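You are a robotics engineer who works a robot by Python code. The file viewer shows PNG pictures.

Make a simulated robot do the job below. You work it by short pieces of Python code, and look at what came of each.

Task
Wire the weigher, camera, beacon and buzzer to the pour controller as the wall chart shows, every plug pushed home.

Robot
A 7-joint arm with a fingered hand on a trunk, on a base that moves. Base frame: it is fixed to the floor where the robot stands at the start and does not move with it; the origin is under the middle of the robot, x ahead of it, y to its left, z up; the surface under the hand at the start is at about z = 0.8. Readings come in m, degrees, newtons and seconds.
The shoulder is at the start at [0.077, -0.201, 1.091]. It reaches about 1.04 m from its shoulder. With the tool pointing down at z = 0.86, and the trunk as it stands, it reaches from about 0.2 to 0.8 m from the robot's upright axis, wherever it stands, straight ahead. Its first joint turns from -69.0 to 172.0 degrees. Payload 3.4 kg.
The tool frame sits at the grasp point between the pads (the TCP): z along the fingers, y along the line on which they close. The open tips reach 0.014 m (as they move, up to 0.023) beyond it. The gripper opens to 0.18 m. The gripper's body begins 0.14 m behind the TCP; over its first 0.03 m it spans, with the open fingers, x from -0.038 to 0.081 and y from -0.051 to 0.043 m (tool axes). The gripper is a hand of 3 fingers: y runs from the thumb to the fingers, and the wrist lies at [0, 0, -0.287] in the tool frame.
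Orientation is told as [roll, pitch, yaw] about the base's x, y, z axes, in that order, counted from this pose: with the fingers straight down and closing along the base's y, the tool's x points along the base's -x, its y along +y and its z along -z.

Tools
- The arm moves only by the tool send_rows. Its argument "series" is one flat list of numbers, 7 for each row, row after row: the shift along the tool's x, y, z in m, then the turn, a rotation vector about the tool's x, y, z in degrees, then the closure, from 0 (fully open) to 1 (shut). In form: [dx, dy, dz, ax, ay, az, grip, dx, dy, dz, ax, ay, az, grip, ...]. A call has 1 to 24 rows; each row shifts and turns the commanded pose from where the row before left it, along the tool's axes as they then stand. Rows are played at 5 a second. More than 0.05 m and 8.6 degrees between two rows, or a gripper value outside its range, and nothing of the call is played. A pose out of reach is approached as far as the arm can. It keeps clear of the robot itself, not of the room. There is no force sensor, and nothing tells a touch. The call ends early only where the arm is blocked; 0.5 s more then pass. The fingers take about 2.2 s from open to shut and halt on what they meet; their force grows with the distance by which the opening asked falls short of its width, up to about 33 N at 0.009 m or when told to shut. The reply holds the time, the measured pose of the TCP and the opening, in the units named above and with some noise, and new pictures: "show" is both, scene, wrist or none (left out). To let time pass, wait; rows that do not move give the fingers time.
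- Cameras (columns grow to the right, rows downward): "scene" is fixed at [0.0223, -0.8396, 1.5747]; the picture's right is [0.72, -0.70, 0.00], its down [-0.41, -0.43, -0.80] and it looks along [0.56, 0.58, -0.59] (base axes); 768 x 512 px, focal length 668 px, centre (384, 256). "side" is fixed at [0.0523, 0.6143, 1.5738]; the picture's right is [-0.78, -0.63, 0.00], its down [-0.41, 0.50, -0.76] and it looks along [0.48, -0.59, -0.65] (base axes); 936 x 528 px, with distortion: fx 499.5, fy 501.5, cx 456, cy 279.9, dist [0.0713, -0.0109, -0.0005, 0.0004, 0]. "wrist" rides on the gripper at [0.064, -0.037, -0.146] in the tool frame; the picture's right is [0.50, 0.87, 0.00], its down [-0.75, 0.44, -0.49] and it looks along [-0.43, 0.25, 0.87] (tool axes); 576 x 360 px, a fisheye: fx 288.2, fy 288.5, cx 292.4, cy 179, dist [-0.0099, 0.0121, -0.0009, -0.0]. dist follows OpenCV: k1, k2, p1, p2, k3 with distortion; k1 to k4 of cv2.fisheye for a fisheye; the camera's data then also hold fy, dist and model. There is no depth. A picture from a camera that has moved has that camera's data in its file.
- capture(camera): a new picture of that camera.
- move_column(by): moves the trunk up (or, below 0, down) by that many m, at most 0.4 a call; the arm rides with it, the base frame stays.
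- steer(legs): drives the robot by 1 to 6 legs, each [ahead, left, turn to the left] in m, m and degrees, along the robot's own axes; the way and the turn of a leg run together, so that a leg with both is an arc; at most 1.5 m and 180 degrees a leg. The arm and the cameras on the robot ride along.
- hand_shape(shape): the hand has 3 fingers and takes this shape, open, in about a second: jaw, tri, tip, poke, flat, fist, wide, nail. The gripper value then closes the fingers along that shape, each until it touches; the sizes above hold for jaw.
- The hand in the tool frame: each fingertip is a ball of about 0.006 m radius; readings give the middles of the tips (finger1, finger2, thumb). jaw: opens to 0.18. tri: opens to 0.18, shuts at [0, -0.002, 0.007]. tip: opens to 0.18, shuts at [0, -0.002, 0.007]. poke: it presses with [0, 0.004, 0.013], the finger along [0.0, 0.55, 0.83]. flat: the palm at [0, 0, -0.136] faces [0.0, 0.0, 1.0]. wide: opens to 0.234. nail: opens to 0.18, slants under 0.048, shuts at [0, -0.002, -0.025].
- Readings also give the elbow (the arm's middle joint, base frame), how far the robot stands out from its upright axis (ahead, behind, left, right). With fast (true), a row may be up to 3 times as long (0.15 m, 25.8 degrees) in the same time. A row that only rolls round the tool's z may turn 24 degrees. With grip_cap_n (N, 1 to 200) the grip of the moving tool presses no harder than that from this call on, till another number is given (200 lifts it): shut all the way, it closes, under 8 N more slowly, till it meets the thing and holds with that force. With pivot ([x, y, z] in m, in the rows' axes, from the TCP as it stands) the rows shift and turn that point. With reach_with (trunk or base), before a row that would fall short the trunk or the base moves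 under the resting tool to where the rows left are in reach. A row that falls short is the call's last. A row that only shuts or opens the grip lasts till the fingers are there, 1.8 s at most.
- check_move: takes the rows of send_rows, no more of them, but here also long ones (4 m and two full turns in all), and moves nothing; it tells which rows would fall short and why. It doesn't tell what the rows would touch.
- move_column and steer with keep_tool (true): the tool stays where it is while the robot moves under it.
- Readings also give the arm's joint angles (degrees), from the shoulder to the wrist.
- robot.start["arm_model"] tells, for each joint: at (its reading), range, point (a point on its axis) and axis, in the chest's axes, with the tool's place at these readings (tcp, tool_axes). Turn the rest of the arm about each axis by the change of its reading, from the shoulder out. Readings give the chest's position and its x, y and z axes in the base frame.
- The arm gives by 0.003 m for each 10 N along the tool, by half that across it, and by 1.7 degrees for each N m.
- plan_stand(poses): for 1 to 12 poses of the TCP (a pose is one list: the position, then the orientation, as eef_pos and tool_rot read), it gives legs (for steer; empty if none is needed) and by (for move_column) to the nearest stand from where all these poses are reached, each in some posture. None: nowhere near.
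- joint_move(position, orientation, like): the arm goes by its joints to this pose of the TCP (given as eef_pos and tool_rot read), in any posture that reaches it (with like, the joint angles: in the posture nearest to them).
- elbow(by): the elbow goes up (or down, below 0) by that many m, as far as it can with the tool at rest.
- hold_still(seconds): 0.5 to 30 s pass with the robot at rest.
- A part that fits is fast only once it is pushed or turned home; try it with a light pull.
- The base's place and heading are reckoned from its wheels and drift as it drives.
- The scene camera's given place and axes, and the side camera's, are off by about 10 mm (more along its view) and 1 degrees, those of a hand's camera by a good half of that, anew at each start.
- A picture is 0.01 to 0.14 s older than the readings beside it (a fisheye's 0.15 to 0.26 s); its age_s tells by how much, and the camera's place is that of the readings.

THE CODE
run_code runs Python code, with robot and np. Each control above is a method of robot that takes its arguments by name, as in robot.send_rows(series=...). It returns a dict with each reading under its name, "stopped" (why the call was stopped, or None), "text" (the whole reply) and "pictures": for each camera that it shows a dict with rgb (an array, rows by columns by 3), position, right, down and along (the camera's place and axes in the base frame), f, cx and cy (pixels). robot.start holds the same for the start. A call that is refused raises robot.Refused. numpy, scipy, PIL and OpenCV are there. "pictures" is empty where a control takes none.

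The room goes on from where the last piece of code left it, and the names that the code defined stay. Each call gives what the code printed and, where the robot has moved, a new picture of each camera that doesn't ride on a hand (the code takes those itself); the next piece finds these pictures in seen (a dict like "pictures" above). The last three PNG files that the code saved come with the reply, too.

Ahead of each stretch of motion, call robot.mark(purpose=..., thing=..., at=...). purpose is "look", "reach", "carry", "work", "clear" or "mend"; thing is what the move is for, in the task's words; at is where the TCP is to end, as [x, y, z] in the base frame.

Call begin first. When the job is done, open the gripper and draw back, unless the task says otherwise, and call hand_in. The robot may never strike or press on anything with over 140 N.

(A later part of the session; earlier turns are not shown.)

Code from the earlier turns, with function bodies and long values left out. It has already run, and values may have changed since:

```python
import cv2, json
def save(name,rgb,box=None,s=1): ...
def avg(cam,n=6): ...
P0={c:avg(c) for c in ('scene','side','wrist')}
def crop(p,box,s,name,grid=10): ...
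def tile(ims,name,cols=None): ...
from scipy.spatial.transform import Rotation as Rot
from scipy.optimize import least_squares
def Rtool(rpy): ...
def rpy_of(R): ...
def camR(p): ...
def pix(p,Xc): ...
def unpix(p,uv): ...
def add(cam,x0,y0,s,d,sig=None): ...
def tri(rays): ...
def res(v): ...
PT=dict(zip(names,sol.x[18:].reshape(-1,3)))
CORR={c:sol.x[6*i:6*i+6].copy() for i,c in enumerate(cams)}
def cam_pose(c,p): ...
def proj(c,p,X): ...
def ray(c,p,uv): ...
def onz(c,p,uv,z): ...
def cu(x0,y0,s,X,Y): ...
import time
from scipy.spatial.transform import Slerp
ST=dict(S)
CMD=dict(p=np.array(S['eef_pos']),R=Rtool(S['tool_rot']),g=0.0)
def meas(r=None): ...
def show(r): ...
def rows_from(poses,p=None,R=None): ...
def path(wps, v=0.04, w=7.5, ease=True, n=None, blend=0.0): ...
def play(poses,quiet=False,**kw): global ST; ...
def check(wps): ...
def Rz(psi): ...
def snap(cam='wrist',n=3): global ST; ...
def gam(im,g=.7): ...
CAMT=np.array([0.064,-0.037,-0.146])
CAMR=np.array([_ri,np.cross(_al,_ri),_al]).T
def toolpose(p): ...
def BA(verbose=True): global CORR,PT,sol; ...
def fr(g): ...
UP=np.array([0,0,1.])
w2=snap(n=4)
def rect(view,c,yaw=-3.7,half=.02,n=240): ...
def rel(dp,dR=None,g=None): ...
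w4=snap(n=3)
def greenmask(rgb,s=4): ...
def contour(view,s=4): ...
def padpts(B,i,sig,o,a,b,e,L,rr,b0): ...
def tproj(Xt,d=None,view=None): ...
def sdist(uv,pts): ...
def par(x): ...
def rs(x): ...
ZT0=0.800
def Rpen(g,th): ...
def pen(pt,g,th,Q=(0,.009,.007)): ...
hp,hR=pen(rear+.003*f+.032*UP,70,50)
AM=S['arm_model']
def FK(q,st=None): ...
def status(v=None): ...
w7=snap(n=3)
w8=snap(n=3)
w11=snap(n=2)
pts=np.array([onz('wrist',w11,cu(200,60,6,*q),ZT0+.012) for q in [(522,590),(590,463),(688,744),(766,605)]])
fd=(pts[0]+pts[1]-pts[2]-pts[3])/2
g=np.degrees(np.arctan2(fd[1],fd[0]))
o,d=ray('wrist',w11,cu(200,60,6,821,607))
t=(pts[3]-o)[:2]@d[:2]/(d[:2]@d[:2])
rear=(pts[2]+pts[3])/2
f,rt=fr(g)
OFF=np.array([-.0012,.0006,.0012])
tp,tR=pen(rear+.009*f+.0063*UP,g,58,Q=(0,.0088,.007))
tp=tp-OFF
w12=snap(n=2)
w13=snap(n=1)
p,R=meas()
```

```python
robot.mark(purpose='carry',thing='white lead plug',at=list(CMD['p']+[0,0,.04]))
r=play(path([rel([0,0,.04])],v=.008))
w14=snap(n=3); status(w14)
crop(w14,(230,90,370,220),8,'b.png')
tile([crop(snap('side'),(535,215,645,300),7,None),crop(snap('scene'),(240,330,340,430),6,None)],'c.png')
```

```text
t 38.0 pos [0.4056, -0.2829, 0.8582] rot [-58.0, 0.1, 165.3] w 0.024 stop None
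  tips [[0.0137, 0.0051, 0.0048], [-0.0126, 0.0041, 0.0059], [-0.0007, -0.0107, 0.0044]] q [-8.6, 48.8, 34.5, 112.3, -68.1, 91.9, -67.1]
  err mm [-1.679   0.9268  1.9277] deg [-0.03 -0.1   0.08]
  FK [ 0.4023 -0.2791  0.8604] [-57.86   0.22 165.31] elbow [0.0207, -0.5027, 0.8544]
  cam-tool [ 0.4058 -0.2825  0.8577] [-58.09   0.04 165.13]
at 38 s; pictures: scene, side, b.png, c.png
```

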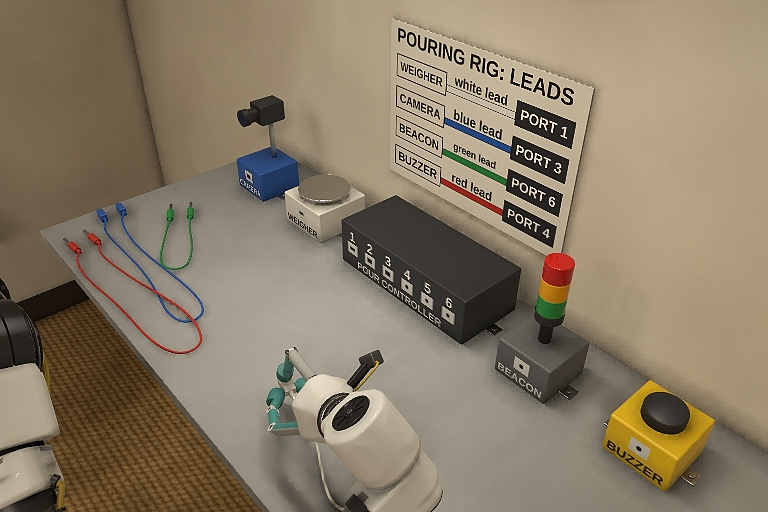

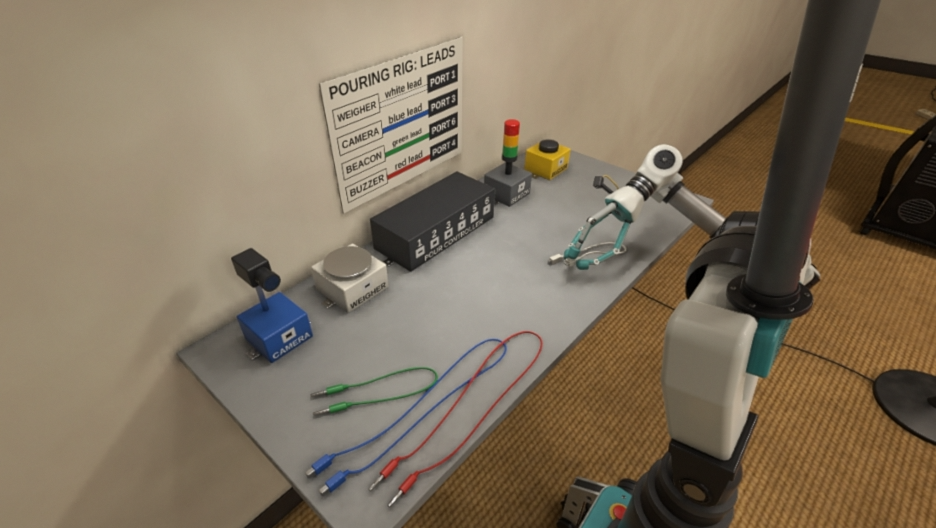

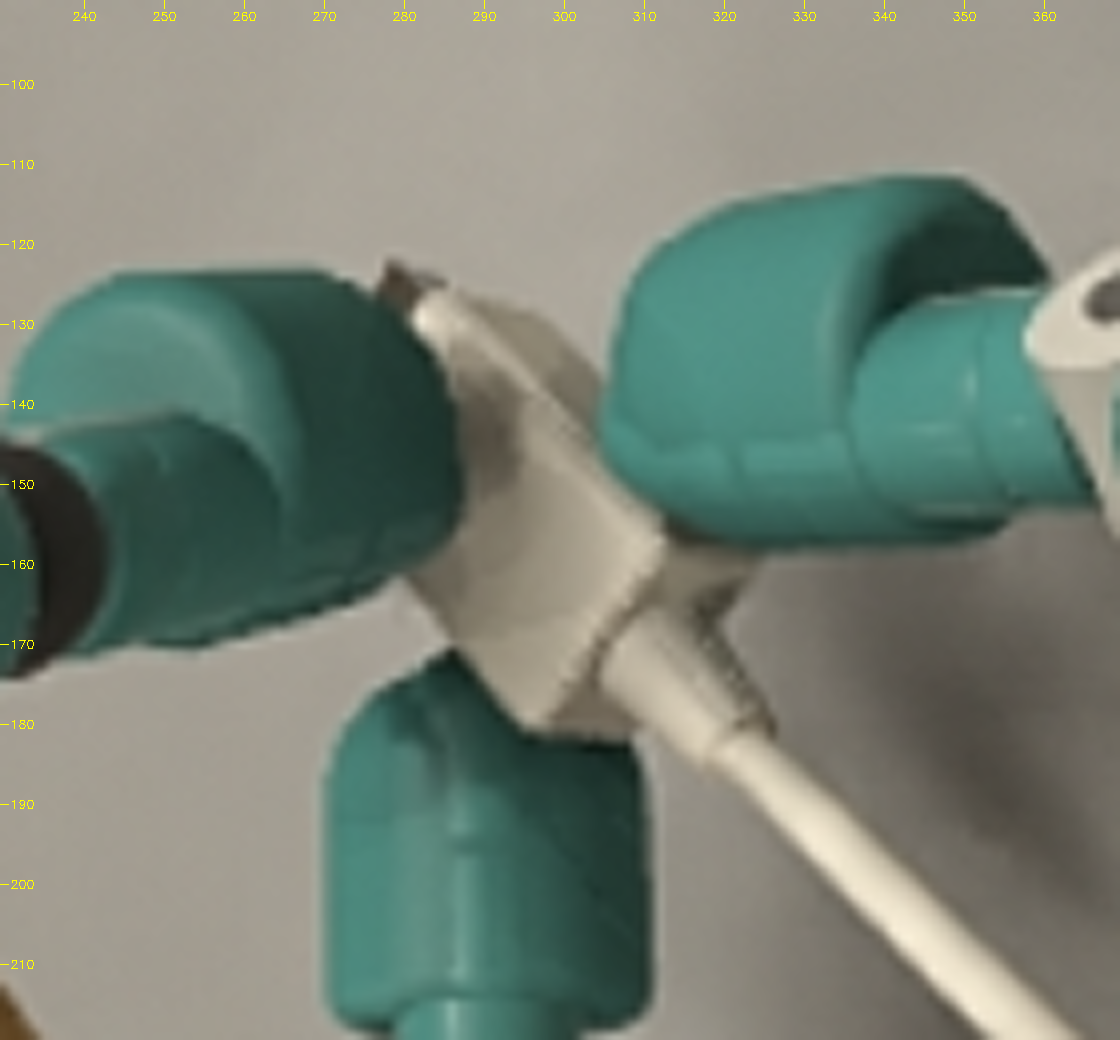

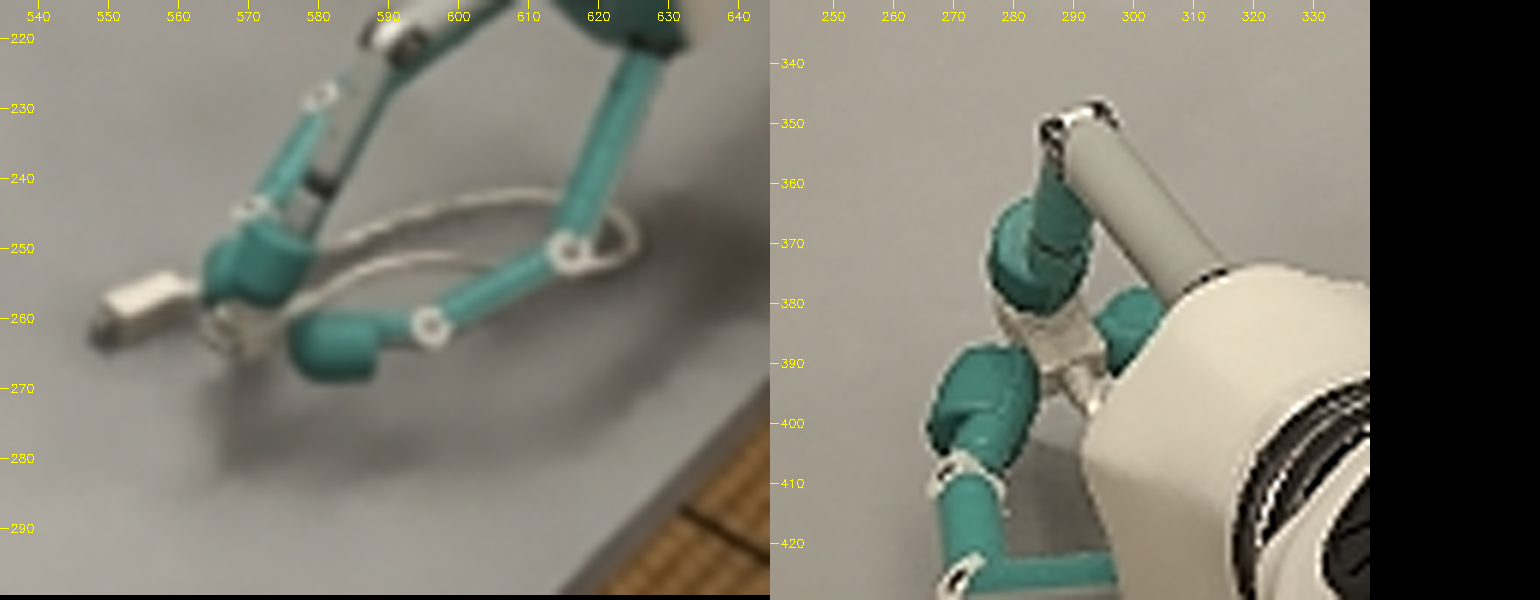

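```python
from scipy.ndimage import map_coordinates, gaussian_filter
# plug frame: x forward (0 at the body's front face), y left, z up
def box_samples(lo,hi,rb,o,step=.0008,skip=()):
    lo=np.array(lo);hi=np.array(hi);P=[];T=[];E=np.eye(3)
    for a in range(3):
        b,c=[(a+1)%3,(a+2)%3]
        for sb in(-1,1):
            for sc in(-1,1):
                if (b==0 and sb in skip) or (c==0 and sc in skip): continue
                n1=sb*E[b];n2=sc*E[c]; q=np.zeros(3); q[b]=(hi[b]-rb) if sb>0 else lo[b]+rb; q[c]=(hi[c]-rb) if sc>0 else lo[c]+rb; q[a]=(lo[a]+hi[a])/2
                v=o-q; v[a]=0; v/=np.linalg.norm(v); v1=n1@v>0.03; v2=n2@v>0.03
                if not(v1 or v2): continue
                if v1 and v2: m=(n1+n2)/2**.5
                else:
                    m=np.cross(E[a],v); m*=np.sign(m@(n1+n2))
                for t in np.linspace(.12,.88,max(2,int(round(STEPN.get((a,rb>0.0005),8))))):
                    x=q+rb*m; x[a]=lo[a]+t*(hi[a]-lo[a]); P.append(x); T.append(E[a])
    return P,T
STEPN={(0,True):22,(1,True):13,(2,True):8,(0,False):6,(1,False):10,(2,False):3}
def cone_samples(x0,x1,r0,r1,o,n=12,ends=(),ne=18):
    P=[];T=[]; v=o-np.array([(x0+x1)/2,0,0]); vp=np.array([0,v[1],v[2]]); dp=np.linalg.norm(vp); vp/=dp; w=np.cross([1,0,0],vp)
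    k=(r1-r0)/(x1-x0); cs=np.clip(((r0+r1)/2+k*v[0])/dp,-.95,.95); sn=np.sqrt(1-cs*cs)
    for s in(-1,1):
        m=cs*vp+s*sn*w
        for t in np.linspace(.1,.9,n):
            P.append(np.array([x0+t*(x1-x0),0,0])+m*(r0+t*(r1-r0))); tt=np.array([1.,0,0])+k*m; T.append(tt/np.linalg.norm(tt))
    for e in ends:
        x,r=((x0,r0),(x1,r1))[e]
        for a in np.linspace(0,2*np.pi,ne,endpoint=False):
            m=np.cos(a)*vp+np.sin(a)*w; P.append(np.array([x,0,0])+r*m); T.append(np.cross([1,0,0],m))
    return P,T
def inside(X,M,eps=.00025):
    x=X[...,0]; rr=np.hypot(X[...,1],X[...,2])
    if M['kind']=='box':
        q=np.abs(X-[-M['L']/2,0,0])-(np.array([M['L'],M['W'],M['H']])/2-M['rb'])
        a=np.linalg.norm(np.maximum(q,0),axis=-1)<M['rb']-eps
        a|=(x>-.001)&(x<M['l']-eps)&(abs(X[...,1])<M['w']/2-eps)&(abs(X[...,2])<M['h']/2-eps)
    else:
        a=(x<-eps)&(x>-M['L']+eps)&(rr<M['W']/2-eps); a|=(x>-.001)&(x<M['l']-eps)&(rr<M['w']/2-eps)
    t=(-M['L']-x)/M['Lr']; a|=(t>-.1)&(t<.98)&(rr<M['r0']+(M['r1']-M['r0'])*t-eps)
    return a
def model_samples(M,o):
    if M['kind']=='box':
        P,T=box_samples([-M['L'],-M['W']/2,-M['H']/2],[0,M['W']/2,M['H']/2],M['rb'],o)
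        p,t=box_samples([0,-M['w']/2,-M['h']/2],[M['l'],M['w']/2,M['h']/2],.0003,o,skip=(-1,)); P+=p;T+=t
    else:
        P,T=cone_samples(-M['L'],0,M['W']/2,M['W']/2,o,22,(0,1),28)
        p,t=cone_samples(0,M['l'],M['w']/2,M['w']/2,o,20,(1,),10); P+=p;T+=t
    p,t=cone_samples(-M['L']-M['Lr'],-M['L'],M['r1'],M['r0'],o,8); P+=p;T+=t
    return np.array(P),np.array(T)
def visible(P,M,o):
    d=o-P; d/=np.linalg.norm(d,axis=1,keepdims=True)
    return ~inside(P[:,None]+d[:,None]*np.arange(.0005,.06,.0005)[None,:,None],M).any(1)
def tealmask(view,grow=2):
    im=view['rgb'].astype(float); m=((im[...,1]-im[...,0])/(im[...,1]+10)>.12)&(im[...,2]>.72*im[...,1])&(im[...,2]<1.12*im[...,1])
    m=cv2.morphologyEx(m.astype(np.uint8),cv2.MORPH_OPEN,np.ones((3,3),np.uint8))
    return cv2.dilate(m,cv2.getStructuringElement(cv2.MORPH_ELLIPSE,(2*grow+1,2*grow+1)))>0
def pose6(x): return np.array(x[:3]),Rot.from_euler('ZYX',x[3:6],degrees=True).as_matrix()   # yaw,pitch(+nose down),roll
def find_edges(view,uv,nrm,rad):
    ts=np.arange(-rad-.5,rad+.51,.25); Q=uv[:,None]+nrm[:,None]*ts[None,:,None]; tg=np.stack([-nrm[:,1],nrm[:,0]],1)
    if 'fl' not in view: view['fl']=np.sqrt(view['rgb'].astype(float)+5)*12
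    I=0
    for s in(-.7,0,.7):
        q=Q+s*tg[:,None]; I=I+np.stack([map_coordinates(view['fl'][...,c],[q[...,1],q[...,0]],order=1,mode='nearest') for c in range(3)],-1)/3
    G=np.linalg.norm(I[:,4:]-I[:,:-4],axis=-1); t2=ts[2:-2]
    k=(G*np.exp(-.5*(t2/rad)**2)).argmax(1); gm=G[np.arange(len(G)),k]
    W=np.maximum(G-.6*gm[:,None],0)*(abs(t2[None]-t2[k][:,None])<1.1); off=(W*t2).sum(1)/(W.sum(1)+1e-9)
    return off,np.clip((gm-6)/15,0,1)*((k>0)&(k<len(t2)-1))
def campose_v(view):
    return view['pose'] if 'pose' in view else cam_pose(view['cam'],view)
def fitplug(items,M,poses,free=(),prior=None,rads=(3,2,2,1.5,1.5),dsig=None,extra=None):
    # items: (view, pose index); poses: list of 6-vectors
    M=dict(M); nP=len(poses); x=np.r_[np.ravel(poses),[M[k] for k in free],np.zeros(3*len(items))]; x00=x.copy()
    sc=np.r_[np.tile([.001]*3+[1]*3,nP),[.001]*(len(free)+3*len(items))]
    CP=[campose_v(v) for v,_ in items]; masks=[tealmask(v)|v.get('excl',False) for v,_ in items]
    def unpack(x):
        m=dict(M); m.update(zip(free,x[6*nP:])); return m
    def samp(x,i,oloc):
        v,j=items[i]; t,R=pose6(x[6*j:6*j+6]); P,T=model_samples(unpack(x),oloc); o,Rc=CP[i]; o=o+x[6*nP+len(free)+3*i:][:3]
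        return P,T,(lambda X:pix(v,(X@R.T+t-o)@Rc))
    for rad in rads:
        D=[]
        for i,(v,j) in enumerate(items):
            t,R=pose6(x[6*j:6*j+6]); ol=R.T@(CP[i][0]-t); P,T,pr=samp(x,i,ol); uv=pr(P); tg=pr(P+1e-4*T)-uv; tg/=np.linalg.norm(tg,axis=1,keepdims=True)+1e-12; n=np.stack([tg[:,1],-tg[:,0]],1)
            off,w=find_edges(v,uv,n,rad); iu=np.clip(uv.round().astype(int),0,[masks[i].shape[1]-1,masks[i].shape[0]-1])
            w=w*visible(P,unpack(x),ol)*~masks[i][iu[:,1],iu[:,0]]; D.append((ol,uv+n*off[:,None],n,w,P))
        def rs(x):
            r=[]
            for i,(ol,q,n,w,P0_) in enumerate(D):
                P,T,pr=samp(x,i,ol)
                if len(P)!=len(q): P=P0_
                e=((pr(P)-q)*n).sum(1)/.6; r.append(w*np.sign(e)*np.sqrt(np.log1p(e*e*2)/2))
            r.append(x[6*nP+len(free):]/(dsig or 1e-6))
            if prior is not None: r.append(prior(x,unpack(x)))
            r.append((x-x00)/sc/30)
            return np.concatenate(r)
        so=least_squares(rs,x,x_scale=sc,max_nfev=15); x=so.x
    sd=np.sqrt(np.diag(np.linalg.inv(so.jac.T@so.jac)))
    ims=[]
    for i,(ol,q,n,w,_) in enumerate(D):
        v=items[i][0]; P,T,pr=samp(x,i,ol); uv=pr(P); vis=visible(P,unpack(x),ol); c=((uv.min(0)+uv.max(0))/2).astype(int); h=max(int((uv.max(0)-uv.min(0)).max()/2)+10,16); s=max(1,300//h)
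        x0,y0=max(c[0]-h,0),max(c[1]-h,0); im=crop(v,(x0,y0,x0+2*h,y0+2*h),s,None,0)
        for u,ww,vv in zip(uv,list(w)+[0]*50,vis):
            if vv: cv2.circle(im,tuple(((u-[x0,y0]+.5)*s).astype(int)),1,(255,0,0) if ww>.2 else (0,100,255),-1)
        ims.append(im)
    return x[:6*nP].reshape(-1,6),unpack(x),sd,ims
MW=dict(kind='box',L=.030,W=.018,H=.012,rb=.001,l=.009,w=.012,h=.0042,Lr=.011,r0=.0045,r1=.003)
Ac=np.mean([PT['A%d'%i] for i in range(1,5)],0)
f1,_=fr(68.8); f2,_=fr(70.2); f3,_=fr(75.2)
poses=[np.r_[Ac[:2]+.015*f1[:2],.809,68.8,0,90],np.r_[np.array([0.4066,-0.2968])+.0297*f2[:2],.806,70.2,0,0],np.r_[rear[:2]+.0297*f3[:2],.806,75.2,0,0]]
def pri(x,m):
    return np.r_[(x[2]-.7997-m['W']/2)/.0004,(x[8]-.7997-m['H']/2)/.0004,(x[14]-.7997-m['H']/2)/.0004,x[4]/.3,(x[5]-90)/.3,x[10]/.3,x[11]/.3,x[16]/.3,x[17]/.3]
t0=time.time()
Pq,MW2,sd,ims=fitplug([(w2,0),(w4,0),(w7,1),(w8,1),(w11,2),(w12,2)],MW,poses,free=('L','W','H','l','w','h','Lr','r0','r1'),prior=pri,dsig=.0007)
print(time.time()-t0,Pq,{k:round(v*1e3,2) for k,v in MW2.items() if k!='kind'},sd[18:27]*1e3); tile(ims,'a.png',3)
```

```text
80.58808374404907 [[ 0.4306 -0.2761  0.8087 69.3413  0.0206 90.1347]
 [ 0.416  -0.2709  0.8056 70.018  -0.1243  0.4356]
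 [ 0.4115 -0.2615  0.8061 76.1034 -0.4028  0.2573]] {'L': np.float64(30.36), 'W': np.float64(18.05), 'H': np.float64(12.37), 'rb': 1.0, 'l': np.float64(8.82), 'w': np.float64(12.42), 'h': np.float64(3.14), 'Lr': np.float64(37.71), 'r0': np.float64(4.73), 'r1': np.float64(-8.82)} [ 0.1281  0.101   0.0871  0.1381  0.1884  0.169  13.4578  0.1482  5.189 ]
at 38 s; pictures: a.png
```

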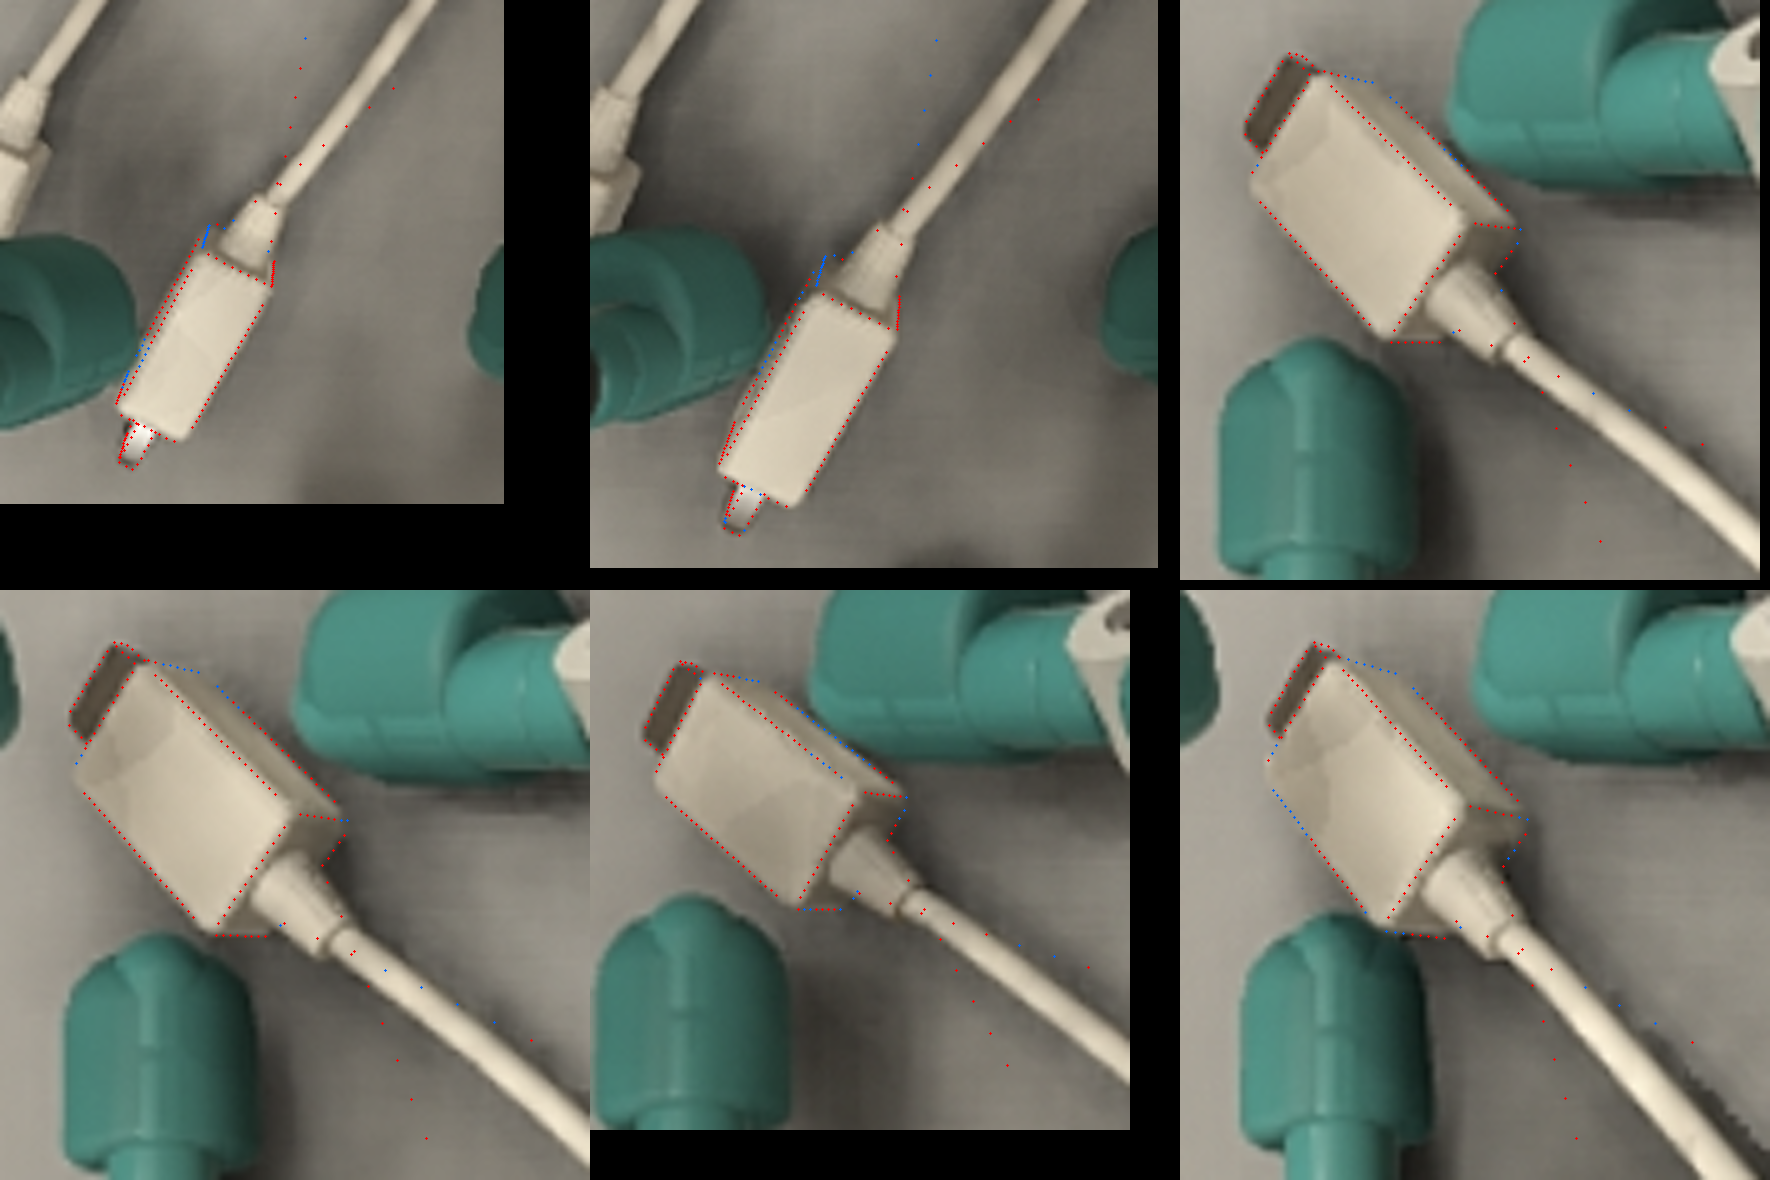

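```python
MW.update(L=.0303,W=.018,H=.0122,l=.009,w=.0122,h=.0042,Lr=.010,r0=.0047,r1=.003)
# 'hand frame' Hf: origin TCP, x forward, y left, z up for a hand tilted by th
def inhand(view,M,th,x0,tips=None,usetips=True,rads=(4,3,2,1.5,1.5),latsig=.0004,extra=None):
    Rh=Rpen(0,th); d=CORR['wrist']; v=dict(view); v['pose']=(Rh@(CAMT+CAMR@d[:3]),Rh@CAMR@Rot.from_rotvec(d[3:]).as_matrix())
    tp=np.array(ST['fingertips'] if tips is None else tips)@Rh.T
    def pri(x,m):
        t,R=pose6(x); q=(tp-t)@R; r=[(q[0,1]+q[1,1])/2/latsig if usetips else 0]
        if M['kind']!='box': r.append(x[5]/.1)
        if extra: r+=list(extra(x,q))
        return np.array(r)
    P,_,sd,ims=fitplug([(v,0)],M,[x0],prior=pri,rads=rads)
    t,R=pose6(P[0]); print('in hand',P[0][:3]*1e3,P[0][3:].round(1),'sd',(sd[:3]*1e3).round(2),sd[3:6].round(1)); print(' balls in plug frame',((tp-t)@R*1e3).round(1).tolist())
    return P[0],Rh.T@t,Rh.T@R,ims
xh,th_,Rh_,ims=inhand(w14,MW,58,np.r_[.0235,0,-.007,0,0,0]); tile(ims,'a.png')
xh2,*_,ims2=inhand(w14,MW,58,xh,usetips=False,rads=(1.5,1.5))
```

```text
in hand [25.537  -0.3625 -6.1185] [-0.3 -6.2  5.9] sd [0.7  0.33 0.68] [0.5 0.8 1.1]
 balls in plug frame [[-24.0, -13.2, 3.2], [-22.7, 13.0, 0.6], [-14.7, 2.5, 14.4]]
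in hand [26.0991 -0.1119 -6.5904] [-0.5 -6.6  6.1] sd [1.04 0.48 0.98] [0.5 0.9 1.1]
 balls in plug frame [[-24.5, -13.4, 4.0], [-23.2, 12.7, 1.3], [-15.1, 2.3, 15.0]]
at 38 s; pictures: a.png
```

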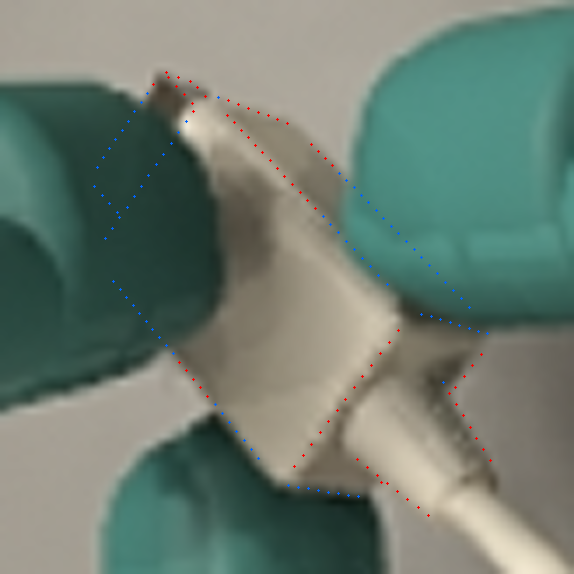

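```python
def clen(c,pts,z=.803):
    from scipy.interpolate import splprep,splev
    X=np.array([onz(c,P0[c],u,z) for u in pts]); tck,_=splprep(X[:,:2].T,s=0,k=3); Y=np.array(splev(np.linspace(0,1,300),tck)).T
    return np.linalg.norm(np.diff(Y,axis=0),axis=1).sum(),X[[0,-1]]
print('white',clen('scene',[(309,415),(314,432),(324,459),(337,486),(352,502),(366,506),(374,498),(370,479),(357,453),(344,429),(335,406)]))
print('green',clen('side',[(348,386),(365,383),(385,376),(405,370),(422,367),(434,373),(434,383),(420,391),(395,398),(370,402),(351,404)]))
print('blue',clen('side',[(334,454),(360,445),(390,426),(420,398),(450,368),(470,349),(490,340),(503,343),(504,354),(485,370),(450,394),(420,418),(390,446),(365,467),(348,471)]))
print('red',clen('side',[(399,457),(412,453),(430,433),(450,410),(470,383),(490,355),(510,337),(528,332),(540,339),(537,358),(515,383),(490,412),(465,441),(440,462),(418,472)]))
for u in [(40,230),(262,511),(150,368),(177,355)]: print(onz('scene',P0['scene'],u,.8))
for u in [(178,354),(335,527),(713,201),(560,360)]: print(onz('side',P0['side'],u,.8))
```

```text
white (np.float64(0.36712638692327204), array([[ 0.419 , -0.306 ,  0.803 ],
       [ 0.4578, -0.32  ,  0.803 ]]))
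green (np.float64(0.36164940719977395), array([[0.5778, 0.2699, 0.803 ],
       [0.5431, 0.2938, 0.803 ]]))
blue (np.float64(0.8180166762904982), array([[0.4911, 0.3784, 0.803 ],
       [0.45  , 0.3841, 0.803 ]]))
red (np.float64(0.8080979942564064), array([[0.4015, 0.3149, 0.803 ],
       [0.359 , 0.3146, 0.803 ]]))
[0.338  0.4641 0.8   ]
[ 0.2757 -0.3838  0.8   ]
[ 0.3013 -0.0518  0.8   ]
[ 0.3474 -0.0561  0.8   ]
[0.9054 0.4231 0.8   ]
[0.4005 0.454  0.8   ]
[ 0.2532 -0.8232  0.8   ]
[ 0.2957 -0.0394  0.8   ]
at 38 s; pictures: none, as the robot has not moved
```

```python
LIM=np.array(AM['range'])
def jac(q,st=None):
    p,R,pts=FK(q,st); J=np.zeros((6,7))
    for i in range(7):
        q2=np.array(q,float); q2[i]+=.01; p2,R2,_=FK(q2,st); J[:3,i]=(p2-p)/.01; J[3:,i]=Rot.from_matrix(R2@R.T).as_rotvec()/.01
    return p,R,pts,J
def simarm(q,poses,st=None,W=np.ones(7)):
    q=np.array(q,float); out=[]
    for P_,R_,*_ in poses:
        for it in range(4):
            p,R,pts,J=jac(q,st); e=np.r_[P_-p,Rot.from_matrix(R_@R.T).as_rotvec()]
            q=q+W*(np.linalg.pinv(J*W)@e)
        out.append((q.copy(),FK(q,st)[2]))
    return out
sv=dict(CMD); CMD.update(p=np.array([0.3883,-0.2764,0.8405]),R=Rz(69))
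o=simarm([-20.8,110.2,31.6,129.5,-78.5,77.7,70.1],path([(hp,hR,.8)])); print(o[-1][0],o[-1][1][3]); CMD.update(sv)
FY=-3.76; fi,ri=fr(FY); RP=Rot.from_euler('z',FY,degrees=True).as_matrix()
def tool_for(t_plug,R_plug=None):
    R=(RP if R_plug is None else R_plug)@Rh_.T; return t_plug-R@th_,R
tp,tR=tool_for(PT['p1']-.045*fi); print(tp,rpy_of(tR))
mid=((CMD['p']+tp)/2+[-.015,.015,.03],Slerp([0,1],Rot.from_matrix([CMD['R'],tR]))(.5).as_matrix(),CMD['g'])
ps=path([mid,(tp,tR,CMD['g'])],v=.03,w=6,blend=4); print(len(ps))
for q,pts in simarm(ST['joint angles'],ps)[::2]: print(q.round(0),pts[3],pts[4])
print(check(ps))
```

```text
[-10.9053  50.4964  37.2638 115.1216 -74.4784  90.7287 -61.5117] [ 0.014  -0.5119  0.866 ]
[ 0.6411 -0.0792  0.8562] [-51.7586   5.8959  86.5158]
16
[ -8.  49.  34. 112. -69.  90. -66.] [ 0.0222 -0.5034  0.8527] [ 0.1333 -0.5364  0.8754]
[ -8.  48.  33. 120. -76.  81. -53.] [ 0.0207 -0.4997  0.8484] [ 0.1328 -0.5203  0.8793]
[ -6.  50.  30. 128. -87.  72. -36.] [ 0.0317 -0.5055  0.8534] [ 0.1432 -0.5063  0.8924]
[   1.   54.   20.  135. -102.   66.  -12.] [ 0.0675 -0.521   0.8703] [ 0.1736 -0.4952  0.9153]
[  19.   55.    2.  140. -122.   72.   13.] [ 0.1392 -0.5183  0.8754] [ 0.2302 -0.4662  0.9298]
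[  35.   44.  -14.  141. -140.   88.   27.] [ 0.2207 -0.4647  0.8449] [ 0.2928 -0.4009  0.9133]
[  44.   32.  -26.  137. -158.  101.   33.] [ 0.2815 -0.3968  0.8259] [ 0.3421 -0.3272  0.8995]
[  49.   23.  -34.  130. -172.  109.   37.] [ 0.3199 -0.3395  0.8228] [ 0.3767 -0.2655  0.8951]
every row is in reach
fingertips at the last pose, as now bent (base frame): [[0.641, -0.093, 0.853], [0.643, -0.066, 0.851], [0.651, -0.078, 0.864]]
at 38 s; pictures: scene, side
```

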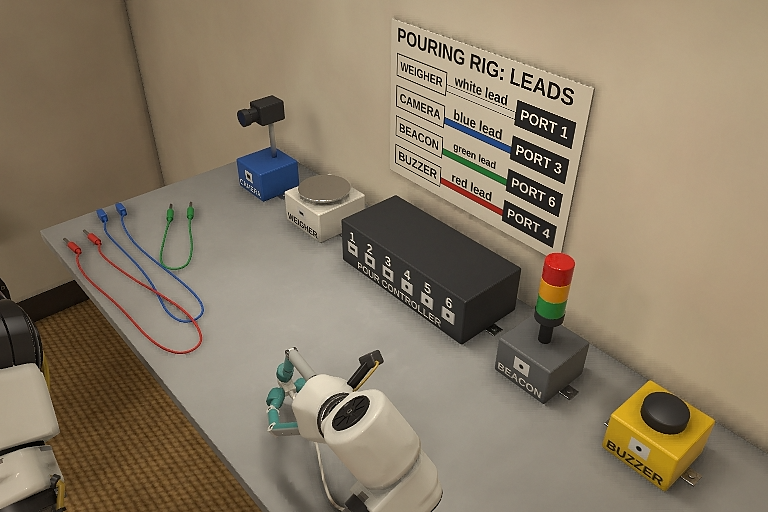

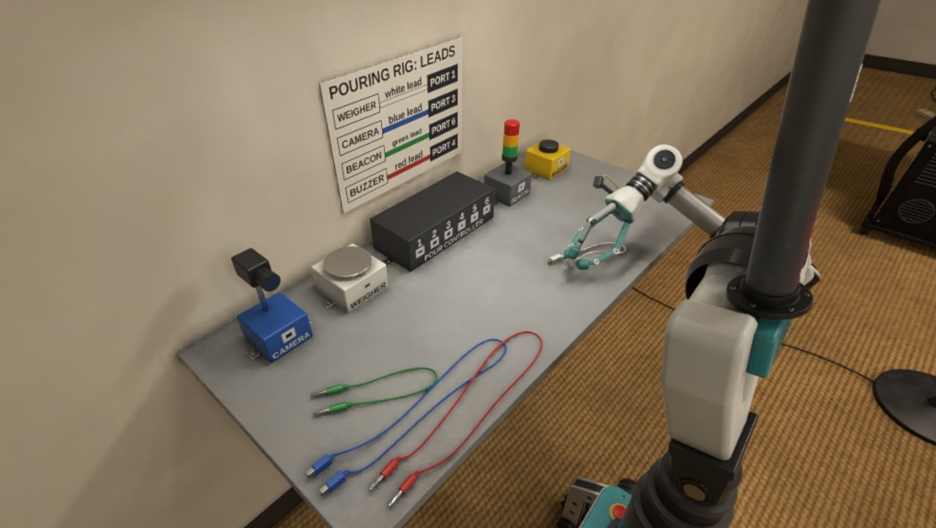

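```python
def simelbow(q,by,st=None):
    q=np.array(q,float); p0,R0_,pts=FK(q,st); z=pts[3,2]+by
    for it in range(300):
        p,R,pts,J=jac(q,st); n=np.linalg.svd(J)[2][-1]; dz=FK(q+.1*n,st)[2][3,2]-pts[3,2]; e=z-pts[3,2]
        if abs(e)<.003: break
        q2=q+n*np.sign(dz*e)*1.+np.linalg.pinv(J)@np.r_[p0-p,Rot.from_matrix(R0_@R.T).as_rotvec()]
        if (q2<LIM[:,0]).any() or (q2>LIM[:,1]).any(): break
        q=q2
    return q
def report(o,step=3):
    Q=np.array([a[0] for a in o]); E=np.array([a[1][3] for a in o])
    print('  qmin',Q.min(0).round(0),'qmax',Q.max(0).round(0),'margin',np.minimum(Q-LIM[:,0],LIM[:,1]-Q).min(0).round(0)); print('  end',Q[-1].round(0),'elbow',E[-1],'lowest',E[E[:,2].argmin()])
mid=((CMD['p']+tp)/2+[.0,.01,.03],Slerp([0,1],Rot.from_matrix([CMD['R'],tR]))(.4).as_matrix(),CMD['g'])
ps=path([mid,(tp,tR,CMD['g'])],v=.03,w=6,blend=4)
for by in (.1,.2,.3):
    q=simelbow(ST['joint angles'],by); print(by,q.round(0),FK(q)[2][3]); report(simarm(q,ps))
```

```text
0.1 [-30.  62.  39. 114. -56.  75. -77.] [-0.0102 -0.5532  0.9515]
  qmin [ -57.   63.   34.  114. -139.   30.  -75.] qmax [-29. 152.  65. 138. -56.  81. 102.] margin [ 9. -5. 82.  6. 25. 34. 70.]
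  end [ -57.  152.   65.  121. -133.   81.  102.] elbow [ 0.4084 -0.3609  1.2064] lowest [-0.0057 -0.5552  0.9537]
0.2 [-66.  72.  59. 116. -41.  62. -90.] [-0.0111 -0.5772  1.0514]
  qmin [ -75.   73.   59.  116. -141.   28.  -88.] qmax [-66. 145.  85. 137. -41.  92.  89.] margin [-9.  2. 62.  7. 23. 23. 83.]
  end [ -75.  145.   85.  122. -140.   92.   89.] elbow [ 0.4088 -0.3978  1.1102] lowest [-0.0052 -0.5786  1.0525]
0.3 [-66.  72.  59. 116. -41.  62. -90.] [-0.0111 -0.5772  1.0514]
  qmin [ -75.   73.   59.  116. -141.   28.  -88.] qmax [-66. 145.  85. 137. -41.  92.  89.] margin [-9.  2. 62.  7. 23. 23. 83.]
  end [ -75.  145.   85.  122. -140.   92.   89.] elbow [ 0.4088 -0.3978  1.1102] lowest [-0.0052 -0.5786  1.0525]
at 38 s; pictures: none, as the robot has not moved
```

```python
AX=np.array([np.array(a)/np.linalg.norm(a) for a in AM['axis']]); P0J=np.array(AM['point']); QA=np.array(AM['at']); TA=np.array(AM['tool_axes']).T; TCP0=np.array(AM['tcp'])
KX=[np.array([[0,-a[2],a[1]],[a[2],0,-a[0]],[-a[1],a[0],0]]) for a in AX]
def jac(q,st=None):
    st=st or ST; R=np.array(st['chest axes']).T; t=np.array(st['chest position']); pts=np.zeros((7,3)); ax=np.zeros((7,3))
    for i in range(7):
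        pts[i]=R@P0J[i]+t; ax[i]=R@AX[i]; a=np.radians(q[i]-QA[i]); R=R@(np.eye(3)+np.sin(a)*KX[i]+(1-np.cos(a))*KX[i]@KX[i]); t=pts[i]-R@P0J[i]
    p=R@TCP0+t; return p,R@TA,pts,np.vstack([np.cross(ax,p-pts).T,ax.T])*np.pi/180
def FK(q,st=None): return jac(q,st)[:3]
def rv(M):
    return cv2.Rodrigues(M)[0].ravel()
def ik(q,P_,R_,st=None,n=40):
    q=np.array(q,float)
    for it in range(n):
        p,R,pts,J=jac(q,st); e=np.r_[P_-p,rv(R_@R.T)]
        if np.abs(e).max()<1e-4: return q,pts
        dq=J.T@np.linalg.solve(J@J.T+1e-8*np.eye(6),e); q=np.clip(q+dq*min(1,25/np.abs(dq).max()),LIM[:,0],LIM[:,1])
    return None
def manifold(P_,R_,st=None,N=150):
    rng=np.random.default_rng(0); out=[]
    for i in range(N):
        s=ik(rng.uniform(LIM[:,0],LIM[:,1]),P_,R_,st)
        if s: out.append((s[0],s[1][3]))
    out.sort(key=lambda a:a[1][2]); last={}
    for q,e in out:
        key=(np.sign(q[5]),np.sign(q[2]) ,e[1]<-.3)
        if e[2]>.9 and e[2]-last.get(key,0)>.05: last[key]=e[2]; print('  ',q.round(0),e.round(2),'margin',np.minimum(q-LIM[:,0],LIM[:,1]-q).min().round())
for k in ['p1','pK','pZ']:
    print(k); manifold(*pen(PT[k]-.03*fi,FY,55))
print('now'); manifold(CMD['p'],CMD['R'])
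```

```text
p1
   [  65.   35.  -73.  128.    8.  -97. -102.] [ 0.35 -0.4   0.9 ] margin 16.0
   [  63.   33.  -49.  123. -163.   97.   58.] [ 0.35 -0.39  0.9 ] margin 1.0
   [  78.   38.  -66.  121. -155.   93.   71.] [ 0.38 -0.42  0.98] margin 9.0
   [ 82.  40. -91. 129.  16. -92. -87.] [ 0.38 -0.42  0.99] margin 15.0
   [  91.   39.  -80.  120. -150.   89.   81.] [ 0.39 -0.42  1.04] margin 14.0
   [  97.   40. -107.  130.   20.  -87.  -76.] [ 0.39 -0.43  1.06] margin 14.0
   [ 102.   38.  -93.  120. -146.   85.   89.] [ 0.4  -0.42  1.09] margin 18.0
   [-66. 144.  55. 131.  24. -80. -63.] [ 0.4  -0.41  1.14] margin 0.0
   [ 115.   36. -127.  131.   24.  -80.  -62.] [ 0.4  -0.41  1.15] margin 13.0
   [ -66.  145.   73.  119. -141.   79.   98.] [ 0.4  -0.4   1.15] margin 0.0
   [ 122.   31. -116.  119. -139.   74.  105.] [ 0.4  -0.38  1.2 ] margin 25.0
   [ 132.   26. -145.  131.   27.  -69.  -46.] [ 0.4  -0.35  1.25] margin 2.0
   [ 131.   25. -127.  118. -136.   68.  114.] [ 0.4  -0.34  1.25] margin 20.0
   [ 142.   11. -141.  118. -133.   56.  130.] [ 0.38 -0.25  1.32] margin 6.0
pK
   [ 65. -22. -52.  76. 164.  96.  55.] [ 0.37 -0.03  0.9 ] margin 0.0
   [ 74. -19. -81.  74.   5. -97. -96.] [ 0.39 -0.05  0.93] margin 4.0
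   [ 85. -16. -93.  77.  20. -95. -84.] [ 0.42 -0.06  0.99] margin 7.0
   [  87.  -17.  -76.   70. -164.   94.   78.] [ 0.43 -0.06  1.01] margin 0.0
   [  96.  -16. -104.   80.   34.  -91.  -74.] [ 0.44 -0.07  1.05] margin 7.0
   [  97.  -17.  -87.   67. -150.   89.   86.] [ 0.43 -0.06  1.06] margin 6.0
   [ 109.  -18. -116.   82.   48.  -82.  -63.] [ 0.43 -0.05  1.13] margin 5.0
   [ 108.  -19. -101.   64. -133.   81.   95.] [ 0.43 -0.05  1.13] margin 4.0
pZ
   [  68.   15.   62.   90.    3. -101.  120.] [ 0.39 -0.33  0.9 ] margin 14.0
   [   4.   63.   31.   78. -100.   54.  -27.] [ 0.08 -0.55  0.92] margin 61.0
   [  81.   12.   72.   87.  -11. -100.  107.] [ 0.43 -0.31  0.97] margin 15.0
   [-15.  75.  31.  78. -84.  39. -26.] [ 0.06 -0.58  1.  ] margin 51.0
   [ 154.  102. -144.   78.  -77.   35.  -27.] [ 0.06 -0.58  1.02] margin 3.0
   [ -33.   77.   42.  100.   73.  -34. -170.] [ 0.05 -0.58  1.03] margin 2.0
   [ 137.  101. -131.  100.   73.  -31. -169.] [ 0.05 -0.59  1.04] margin 3.0
   [-43.  81.  47.  78. -70.  30. -30.] [ 0.06 -0.59  1.05] margin 23.0
   [ 104.   97. -107.   79.  -59.   24.  -34.] [ 0.06 -0.59  1.08] margin 40.0
   [  85.   98.  -88.  100.   76.  -21. -163.] [ 0.06 -0.59  1.1 ] margin 9.0
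   [102.  13.  93.  82. -37. -89.  87.] [ 0.44 -0.32  1.1 ] margin 26.0
   [111.  15. 102.  81. -47. -83.  80.] [ 0.43 -0.34  1.15] margin 32.0
   [ 21. 105. -47.  93.  18.   5. -96.] [ 0.08 -0.58  1.17] margin 42.0
   [  20.  106.  -43.   99.   55.   -1. -132.] [ 0.09 -0.58  1.18] margin 40.0
   [ 124.   19.  124.   99.  126.   73. -130.] [ 0.41 -0.35  1.21] margin 23.0
   [  3. 115. -25.  98. 134.  -1. 161.] [ 0.13 -0.56  1.23] margin 11.0
   [  3. 115. -27.  99. 122.   2. 172.] [ 0.13 -0.56  1.23] margin 0.0
   [139.  30. 129.  78. -78. -55.  65.] [ 0.34 -0.42  1.27] margin 18.0
   [ -21.  132.  -32.   78. -111.  -30.   68.] [ 0.23 -0.5   1.28] margin 15.0
now
   [-21.  58.  35. 112. -60.  81. -74.] [ 0.   -0.54  0.92] margin 32.0
   [ 158.  121. -145.  112.  -59.   80.  -74.] [-0.   -0.54  0.92] margin 2.0
   [-24.  58.  48. 131. 123. -79. 126.] [-0.01 -0.54  0.93] margin 13.0
   [ 155.  121. -131.  130.  123.  -78.  125.] [-0.01 -0.54  0.93] margin 14.0
   [-38.  67.  42. 113. -51.  70. -81.] [-0.01 -0.56  0.98] margin 28.0
   [ 140.  115. -123.  130.  129.  -70.  120.] [-0.02 -0.56  0.99] margin 14.0
   [ 138.  112. -136.  113.  -49.   69.  -83.] [-0.01 -0.57  1.  ] margin 11.0
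   [-46.  67.  61. 130. 131. -67. 118.] [-0.02 -0.57  1.01] margin 14.0
   [ 122.  110. -111.  129.  135.  -63.  114.] [-0.02 -0.57  1.04] margin 15.0
   [-64.  72.  57. 114. -41.  62. -90.] [-0.01 -0.58  1.05] margin 2.0
   [-66.  71.  75. 129. 137. -61. 111.] [-0.01 -0.58  1.06] margin 0.0
   [ 108.  107. -117.  114.  -38.   60.  -93.] [-0.   -0.58  1.06] margin 30.0
   [  71.  106.  -89.  117.  -26.   54. -104.] [ 0.01 -0.58  1.13] margin 27.0
   [ 78. 107. -76. 127. 148. -54. 101.] [ 0.   -0.58  1.13] margin 16.0
   [  43.  110.  -69.  119.  -14.   50. -116.] [ 0.03 -0.58  1.18] margin 25.0
   [ 120.    0.  119.  110.  -98. -115.    2.] [ 0.44 -0.23  1.2 ] margin 0.0
   [120.  -1. 113. 132.  70. 115. 160.] [ 0.44 -0.22  1.2 ] margin 0.0
   [ 129.    6.  127.  110. -104. -104.    4.] [ 0.42 -0.27  1.25] margin 11.0
   [  17.  119.  -54.  123.    6.   48. -136.] [ 0.08 -0.55  1.25] margin 21.0
   [ 137.   12.  133.  111. -111.  -94.    8.] [ 0.39 -0.31  1.29] margin 14.0
   [   4.  127.  -29.  118. -164.  -50.   54.] [ 0.13 -0.52  1.3 ] margin 0.0
   [  -3.  133.  -48.  127.   29.   53. -158.] [ 0.15 -0.5   1.32] margin 14.0
   [ 170.   40.  133.  128.   39.   58. -167.] [ 0.2  -0.47  1.34] margin 0.0
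at 38 s; pictures: none, as the robot has not moved
```

```python
def simarm(q,poses,st=None):
    q=np.array(q,float); out=[]
    for P_,R_,*_ in poses:
        for it in range(6):
            p,R,pts,J=jac(q,st); e=np.r_[P_-p,rv(R_@R.T)]; free=np.ones(7)
            for k in range(3):
                Jf=J*free; dq=Jf.T@np.linalg.solve(Jf@Jf.T+1e-9*np.eye(6),e); bad=((q+dq<LIM[:,0])|(q+dq>LIM[:,1]))&(free>0)
                if not bad.any(): break
                free[bad]=0
            q=np.clip(q+dq*min(1,15/(np.abs(dq).max()+1e-9)),LIM[:,0],LIM[:,1])
        p,R,pts=FK(q,st); out.append((q.copy(),pts,np.linalg.norm(P_-p)))
    return out
def tour(q,st,stops,p0=None,R0_=None,v=True):
    sv=dict(CMD); worst=9
    for name,P_,R_ in stops:
        ps=path([(P_,R_,0)],v=.02,w=4,ease=False); o=simarm(q,ps,st); q=o[-1][0]; CMD.update(p=P_,R=R_)
        Q=np.array([a[0] for a in o]); E=np.array([a[1][3] for a in o]); m=np.minimum(Q-LIM[:,0],LIM[:,1]-Q).min(0)
        ov=E[E[:,0]>.17]; print('  %-4s'%name,q.round(0),'elb',E[-1].round(2),'low',ov[:,2].min().round(2) if len(ov) else None,'marg',m.min().round(),m.argmin()+1,'err',round(max(a[2] for a in o),3))
    CMD.update(sv); return q
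I_=lambda k:(k,*pen(PT[k]-.04*fi,FY,54))
stops=[I_('p1'),('B',*pen([.46,-.3,.83],-30,55)),I_('pW'),('g',*pen([.575,.29,.81],57,58)),I_('pB'),('g2',*pen([.6,-.1,.81],105,58)),I_('p6'),('r',*pen([.395,.34,.81],92,58)),I_('p4'),('r2',*pen([.355,.34,.81],92,58)),I_('pZ'),('b',*pen([.485,.40,.81],84,58)),I_('pK'),('b2',*pen([.445,.41,.81],84,58)),I_('p3')]
for dz in (.12,.2,.28):
    q=np.array(ST['joint angles'])
    for k in range(1,21):
        st=dict(ST); st['chest position']=np.array(ST['chest position'])+[0,0,dz*k/20]; q=simarm(q,[(CMD['p'],CMD['R'])],st)[-1][0]
    print(dz,q.round(0),FK(q,st)[2][3]); tour(q,st,stops)
```

```text
0.12 [-11.  42.  27. 103. -76.  89. -83.] [-0.0016 -0.4689  0.9402]
  p1   [  78.   38.  -84.  118. -163.   84.   84.] elb [ 0.37 -0.42  1.09] low 1.08 marg 1.0 5 err 0.054
  B    [ 108.   41. -138.  143. -158.  106.  143.] elb [ 0.38 -0.44  1.22] low 1.09 marg 1.0 5 err 0.008
  pW   [ 105.    5. -114.   97. -144.   80.  113.] elb [ 0.46 -0.21  1.22] low 1.22 marg 1.0 4 err 0.0
  g    [  97.    7. -113.   99. -164.   34.   84.] elb [ 0.46 -0.22  1.17] low 1.17 marg 0.0 5 err 0.0
  pB   [  91.   88. -100.  106. -142.   26.   57.] elb [ 0.12 -0.59  1.2 ] low 1.11 marg 0.0 5 err 0.0
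  g2   [  63.   42.  -66.   60.  -54.   81. -103.] elb [ 0.32 -0.44  1.03] low 1.03 marg 26.0 5 err 0.0
  p6   [  52.   74.  -56.  120. -155.   53.   66.] elb [ 0.18 -0.56  1.12] low 1.03 marg 9.0 5 err 0.0
  r    [  82.   11. -106.   95. -103.   16.   -9.] elb [ 0.44 -0.24  1.08] low 1.02 marg 7.0 5 err 0.0
  p4   [  53.   59.  -56.  123. -162.   69.   67.] elb [ 0.24 -0.52  1.06] low 1.01 marg 2.0 5 err 0.0
  r2   [  78.   11. -101.  101. -121.   22.    6.] elb [ 0.43 -0.25  1.05] low 1.0 marg 2.0 5 err 0.0
  pZ   [-14.  75.  10.  74. -64.  22. -42.] elb [ 0.06 -0.58  1.11] low 1.04 marg 14.0 4 err 0.086
  b    [-66. 145.  49. 124. -12.  -4. -85.] elb [ 0.4  -0.4   1.26] low 1.24 marg 0.0 1 err 0.276
  pK   [-66. 145.  54. 134.  24. -78. -61.] elb [ 0.4  -0.4   1.27] low 1.26 marg 0.0 1 err 0.35
  b2   [-66. 145.  49. 125. -23.  -4. -75.] elb [ 0.4  -0.41  1.26] low 1.26 marg 0.0 1 err 0.341
  p3   [-63. 141.  27. 126.   3. -67. -45.] elb [ 0.38 -0.43  1.27] low 1.26 marg 0.0 1 err 0.266
0.2 [-10.  38.  21.  95. -80.  87. -93.] [-0.0043 -0.4476  1.0015]
  p1   [   4.   -1.   14.  113. -163.   53.  -17.] elb [ 0.06 -0.2   0.9 ] low None marg 1.0 5 err 0.138
  B    [ -26.   -1.   34.  139. -163.   52.    5.] elb [-0.13 -0.21  0.96] low None marg 1.0 5 err 0.145
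  pW   [   4.   -1.    7.  107. -163.   45.  -14.] elb [ 0.06 -0.2   0.9 ] low None marg 1.0 5 err 0.24
  g    [  27.   -0.  -39.   86. -148.   44.  -26.] elb [ 0.2  -0.18  0.93] low 0.92 marg 1.0 5 err 0.221
  pB   [   1.   41.   17.   97. -132.   43.   -7.] elb [ 0.05 -0.46  1.01] low 0.92 marg 14.0 5 err 0.0
  g2   [  48.   27.  -30.   47.  -86.   94. -109.] elb [ 0.31 -0.36  1.03] low 1.01 marg 21.0 6 err 0.0
  p6   [   6.   27.    9.  112. -157.   55.    8.] elb [ 0.08 -0.38  0.95] low 1.0 marg 7.0 5 err 0.0
  r    [  31.    6.  -55.   87. -118.   51.  -52.] elb [ 0.23 -0.21  0.93] low 0.93 marg 8.0 5 err 0.0
  p4   [   7.   -5.   22.  116. -163.   59.  -23.] elb [ 0.08 -0.18  0.9 ] low 0.93 marg 1.0 5 err 0.036
  r2   [  11.   -6.  -35.   94. -135.   67.  -65.] elb [ 0.1  -0.14  0.91] low None marg 1.0 5 err 0.035
  pZ   [  12.   40.   34.   65. -109.   51.  -51.] elb [ 0.11 -0.46  1.01] low None marg 18.0 2 err 0.0
  b    [  27.  -14.  -34.   71. -134.   57.  -62.] elb [ 0.2  -0.09  0.94] low 0.92 marg 9.0 2 err 0.0
  pK   [  84.  -23. -105.   53. -154.   75.   98.] elb [ 0.4  -0.03  1.18] low 0.93 marg 0.0 5 err 0.021
  b2   [  85.   -6. -115.   76. -135.    7.   36.] elb [ 0.44 -0.13  1.17] low 1.06 marg 0.0 5 err 0.03
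  p3   [   6.  -19.   27.  116. -164.   55.  -36.] elb [ 0.08 -0.09  0.92] low 0.95 marg 0.0 5 err 0.058
0.28 [  -8.   34.   17.   84.  -83.   85. -103.] [ 0.0048 -0.4274  1.0632]
  p1   [   3.   -8.   15.   96. -158.   33.  -31.] elb [ 0.05 -0.16  0.99] low None marg 6.0 5 err 0.125
  B    [ -24.   -8.   31.  119. -158.   29.  -10.] elb [-0.12 -0.17  1.04] low None marg 6.0 5 err 0.126
  pW   [   8.   -8.    6.   75. -158.   16.  -29.] elb [ 0.09 -0.15  0.99] low None marg 6.0 5 err 0.219
  g    [  21.   -5.  -32.   73. -141.   35.  -46.] elb [ 0.17 -0.15  1.  ] low 1.0 marg 3.0 5 err 0.2
  pB   [   3.   30.   20.   87. -130.   38.  -25.] elb [ 0.06 -0.4   1.04] low None marg 19.0 2 err 0.0
  g2   [  50.   19.  -25.   27.  -95.   93. -123.] elb [ 0.33 -0.32  1.1 ] low 1.06 marg 22.0 6 err 0.0
  p6   [   4.   14.   15.  102. -156.   45.  -11.] elb [ 0.06 -0.3   1.  ] low 1.05 marg 8.0 5 err 0.0
  r    [  24.    1.  -49.   74. -116.   49.  -70.] elb [ 0.18 -0.19  1.  ] low 1.0 marg 10.0 5 err 0.0
  p4   [   7.  -15.   25.  105. -164.   47.  -34.] elb [ 0.08 -0.12  0.99] low 1.0 marg 0.0 5 err 0.01
  r2   [   7.   -9.  -30.   81. -133.   62.  -80.] elb [ 0.08 -0.12  0.99] low None marg 0.0 5 err 0.0
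  pZ   [  16.   35.   33.   53. -106.   46.  -66.] elb [ 0.13 -0.44  1.07] low None marg 15.0 2 err 0.0
  b    [  24.  -18.  -27.   57. -131.   51.  -79.] elb [ 0.19 -0.07  1.02] low 1.02 marg 5.0 2 err 0.0
  pK   [  44.  -22.    6.    8. -161.  -17.  -38.] elb [ 0.3  -0.06  1.09] low 1.02 marg 1.0 2 err 0.203
  b2   [  44.  -22.    6.    8. -161.  -17.  -38.] elb [ 0.3  -0.06  1.09] low 1.09 marg 1.0 2 err 0.389
  p3   [  44.  -22.    6.    8. -161.  -17.  -38.] elb [ 0.3  -0.06  1.09] low 1.09 marg 1.0 2 err 0.405
at 38 s; pictures: none, as the robot has not moved
```

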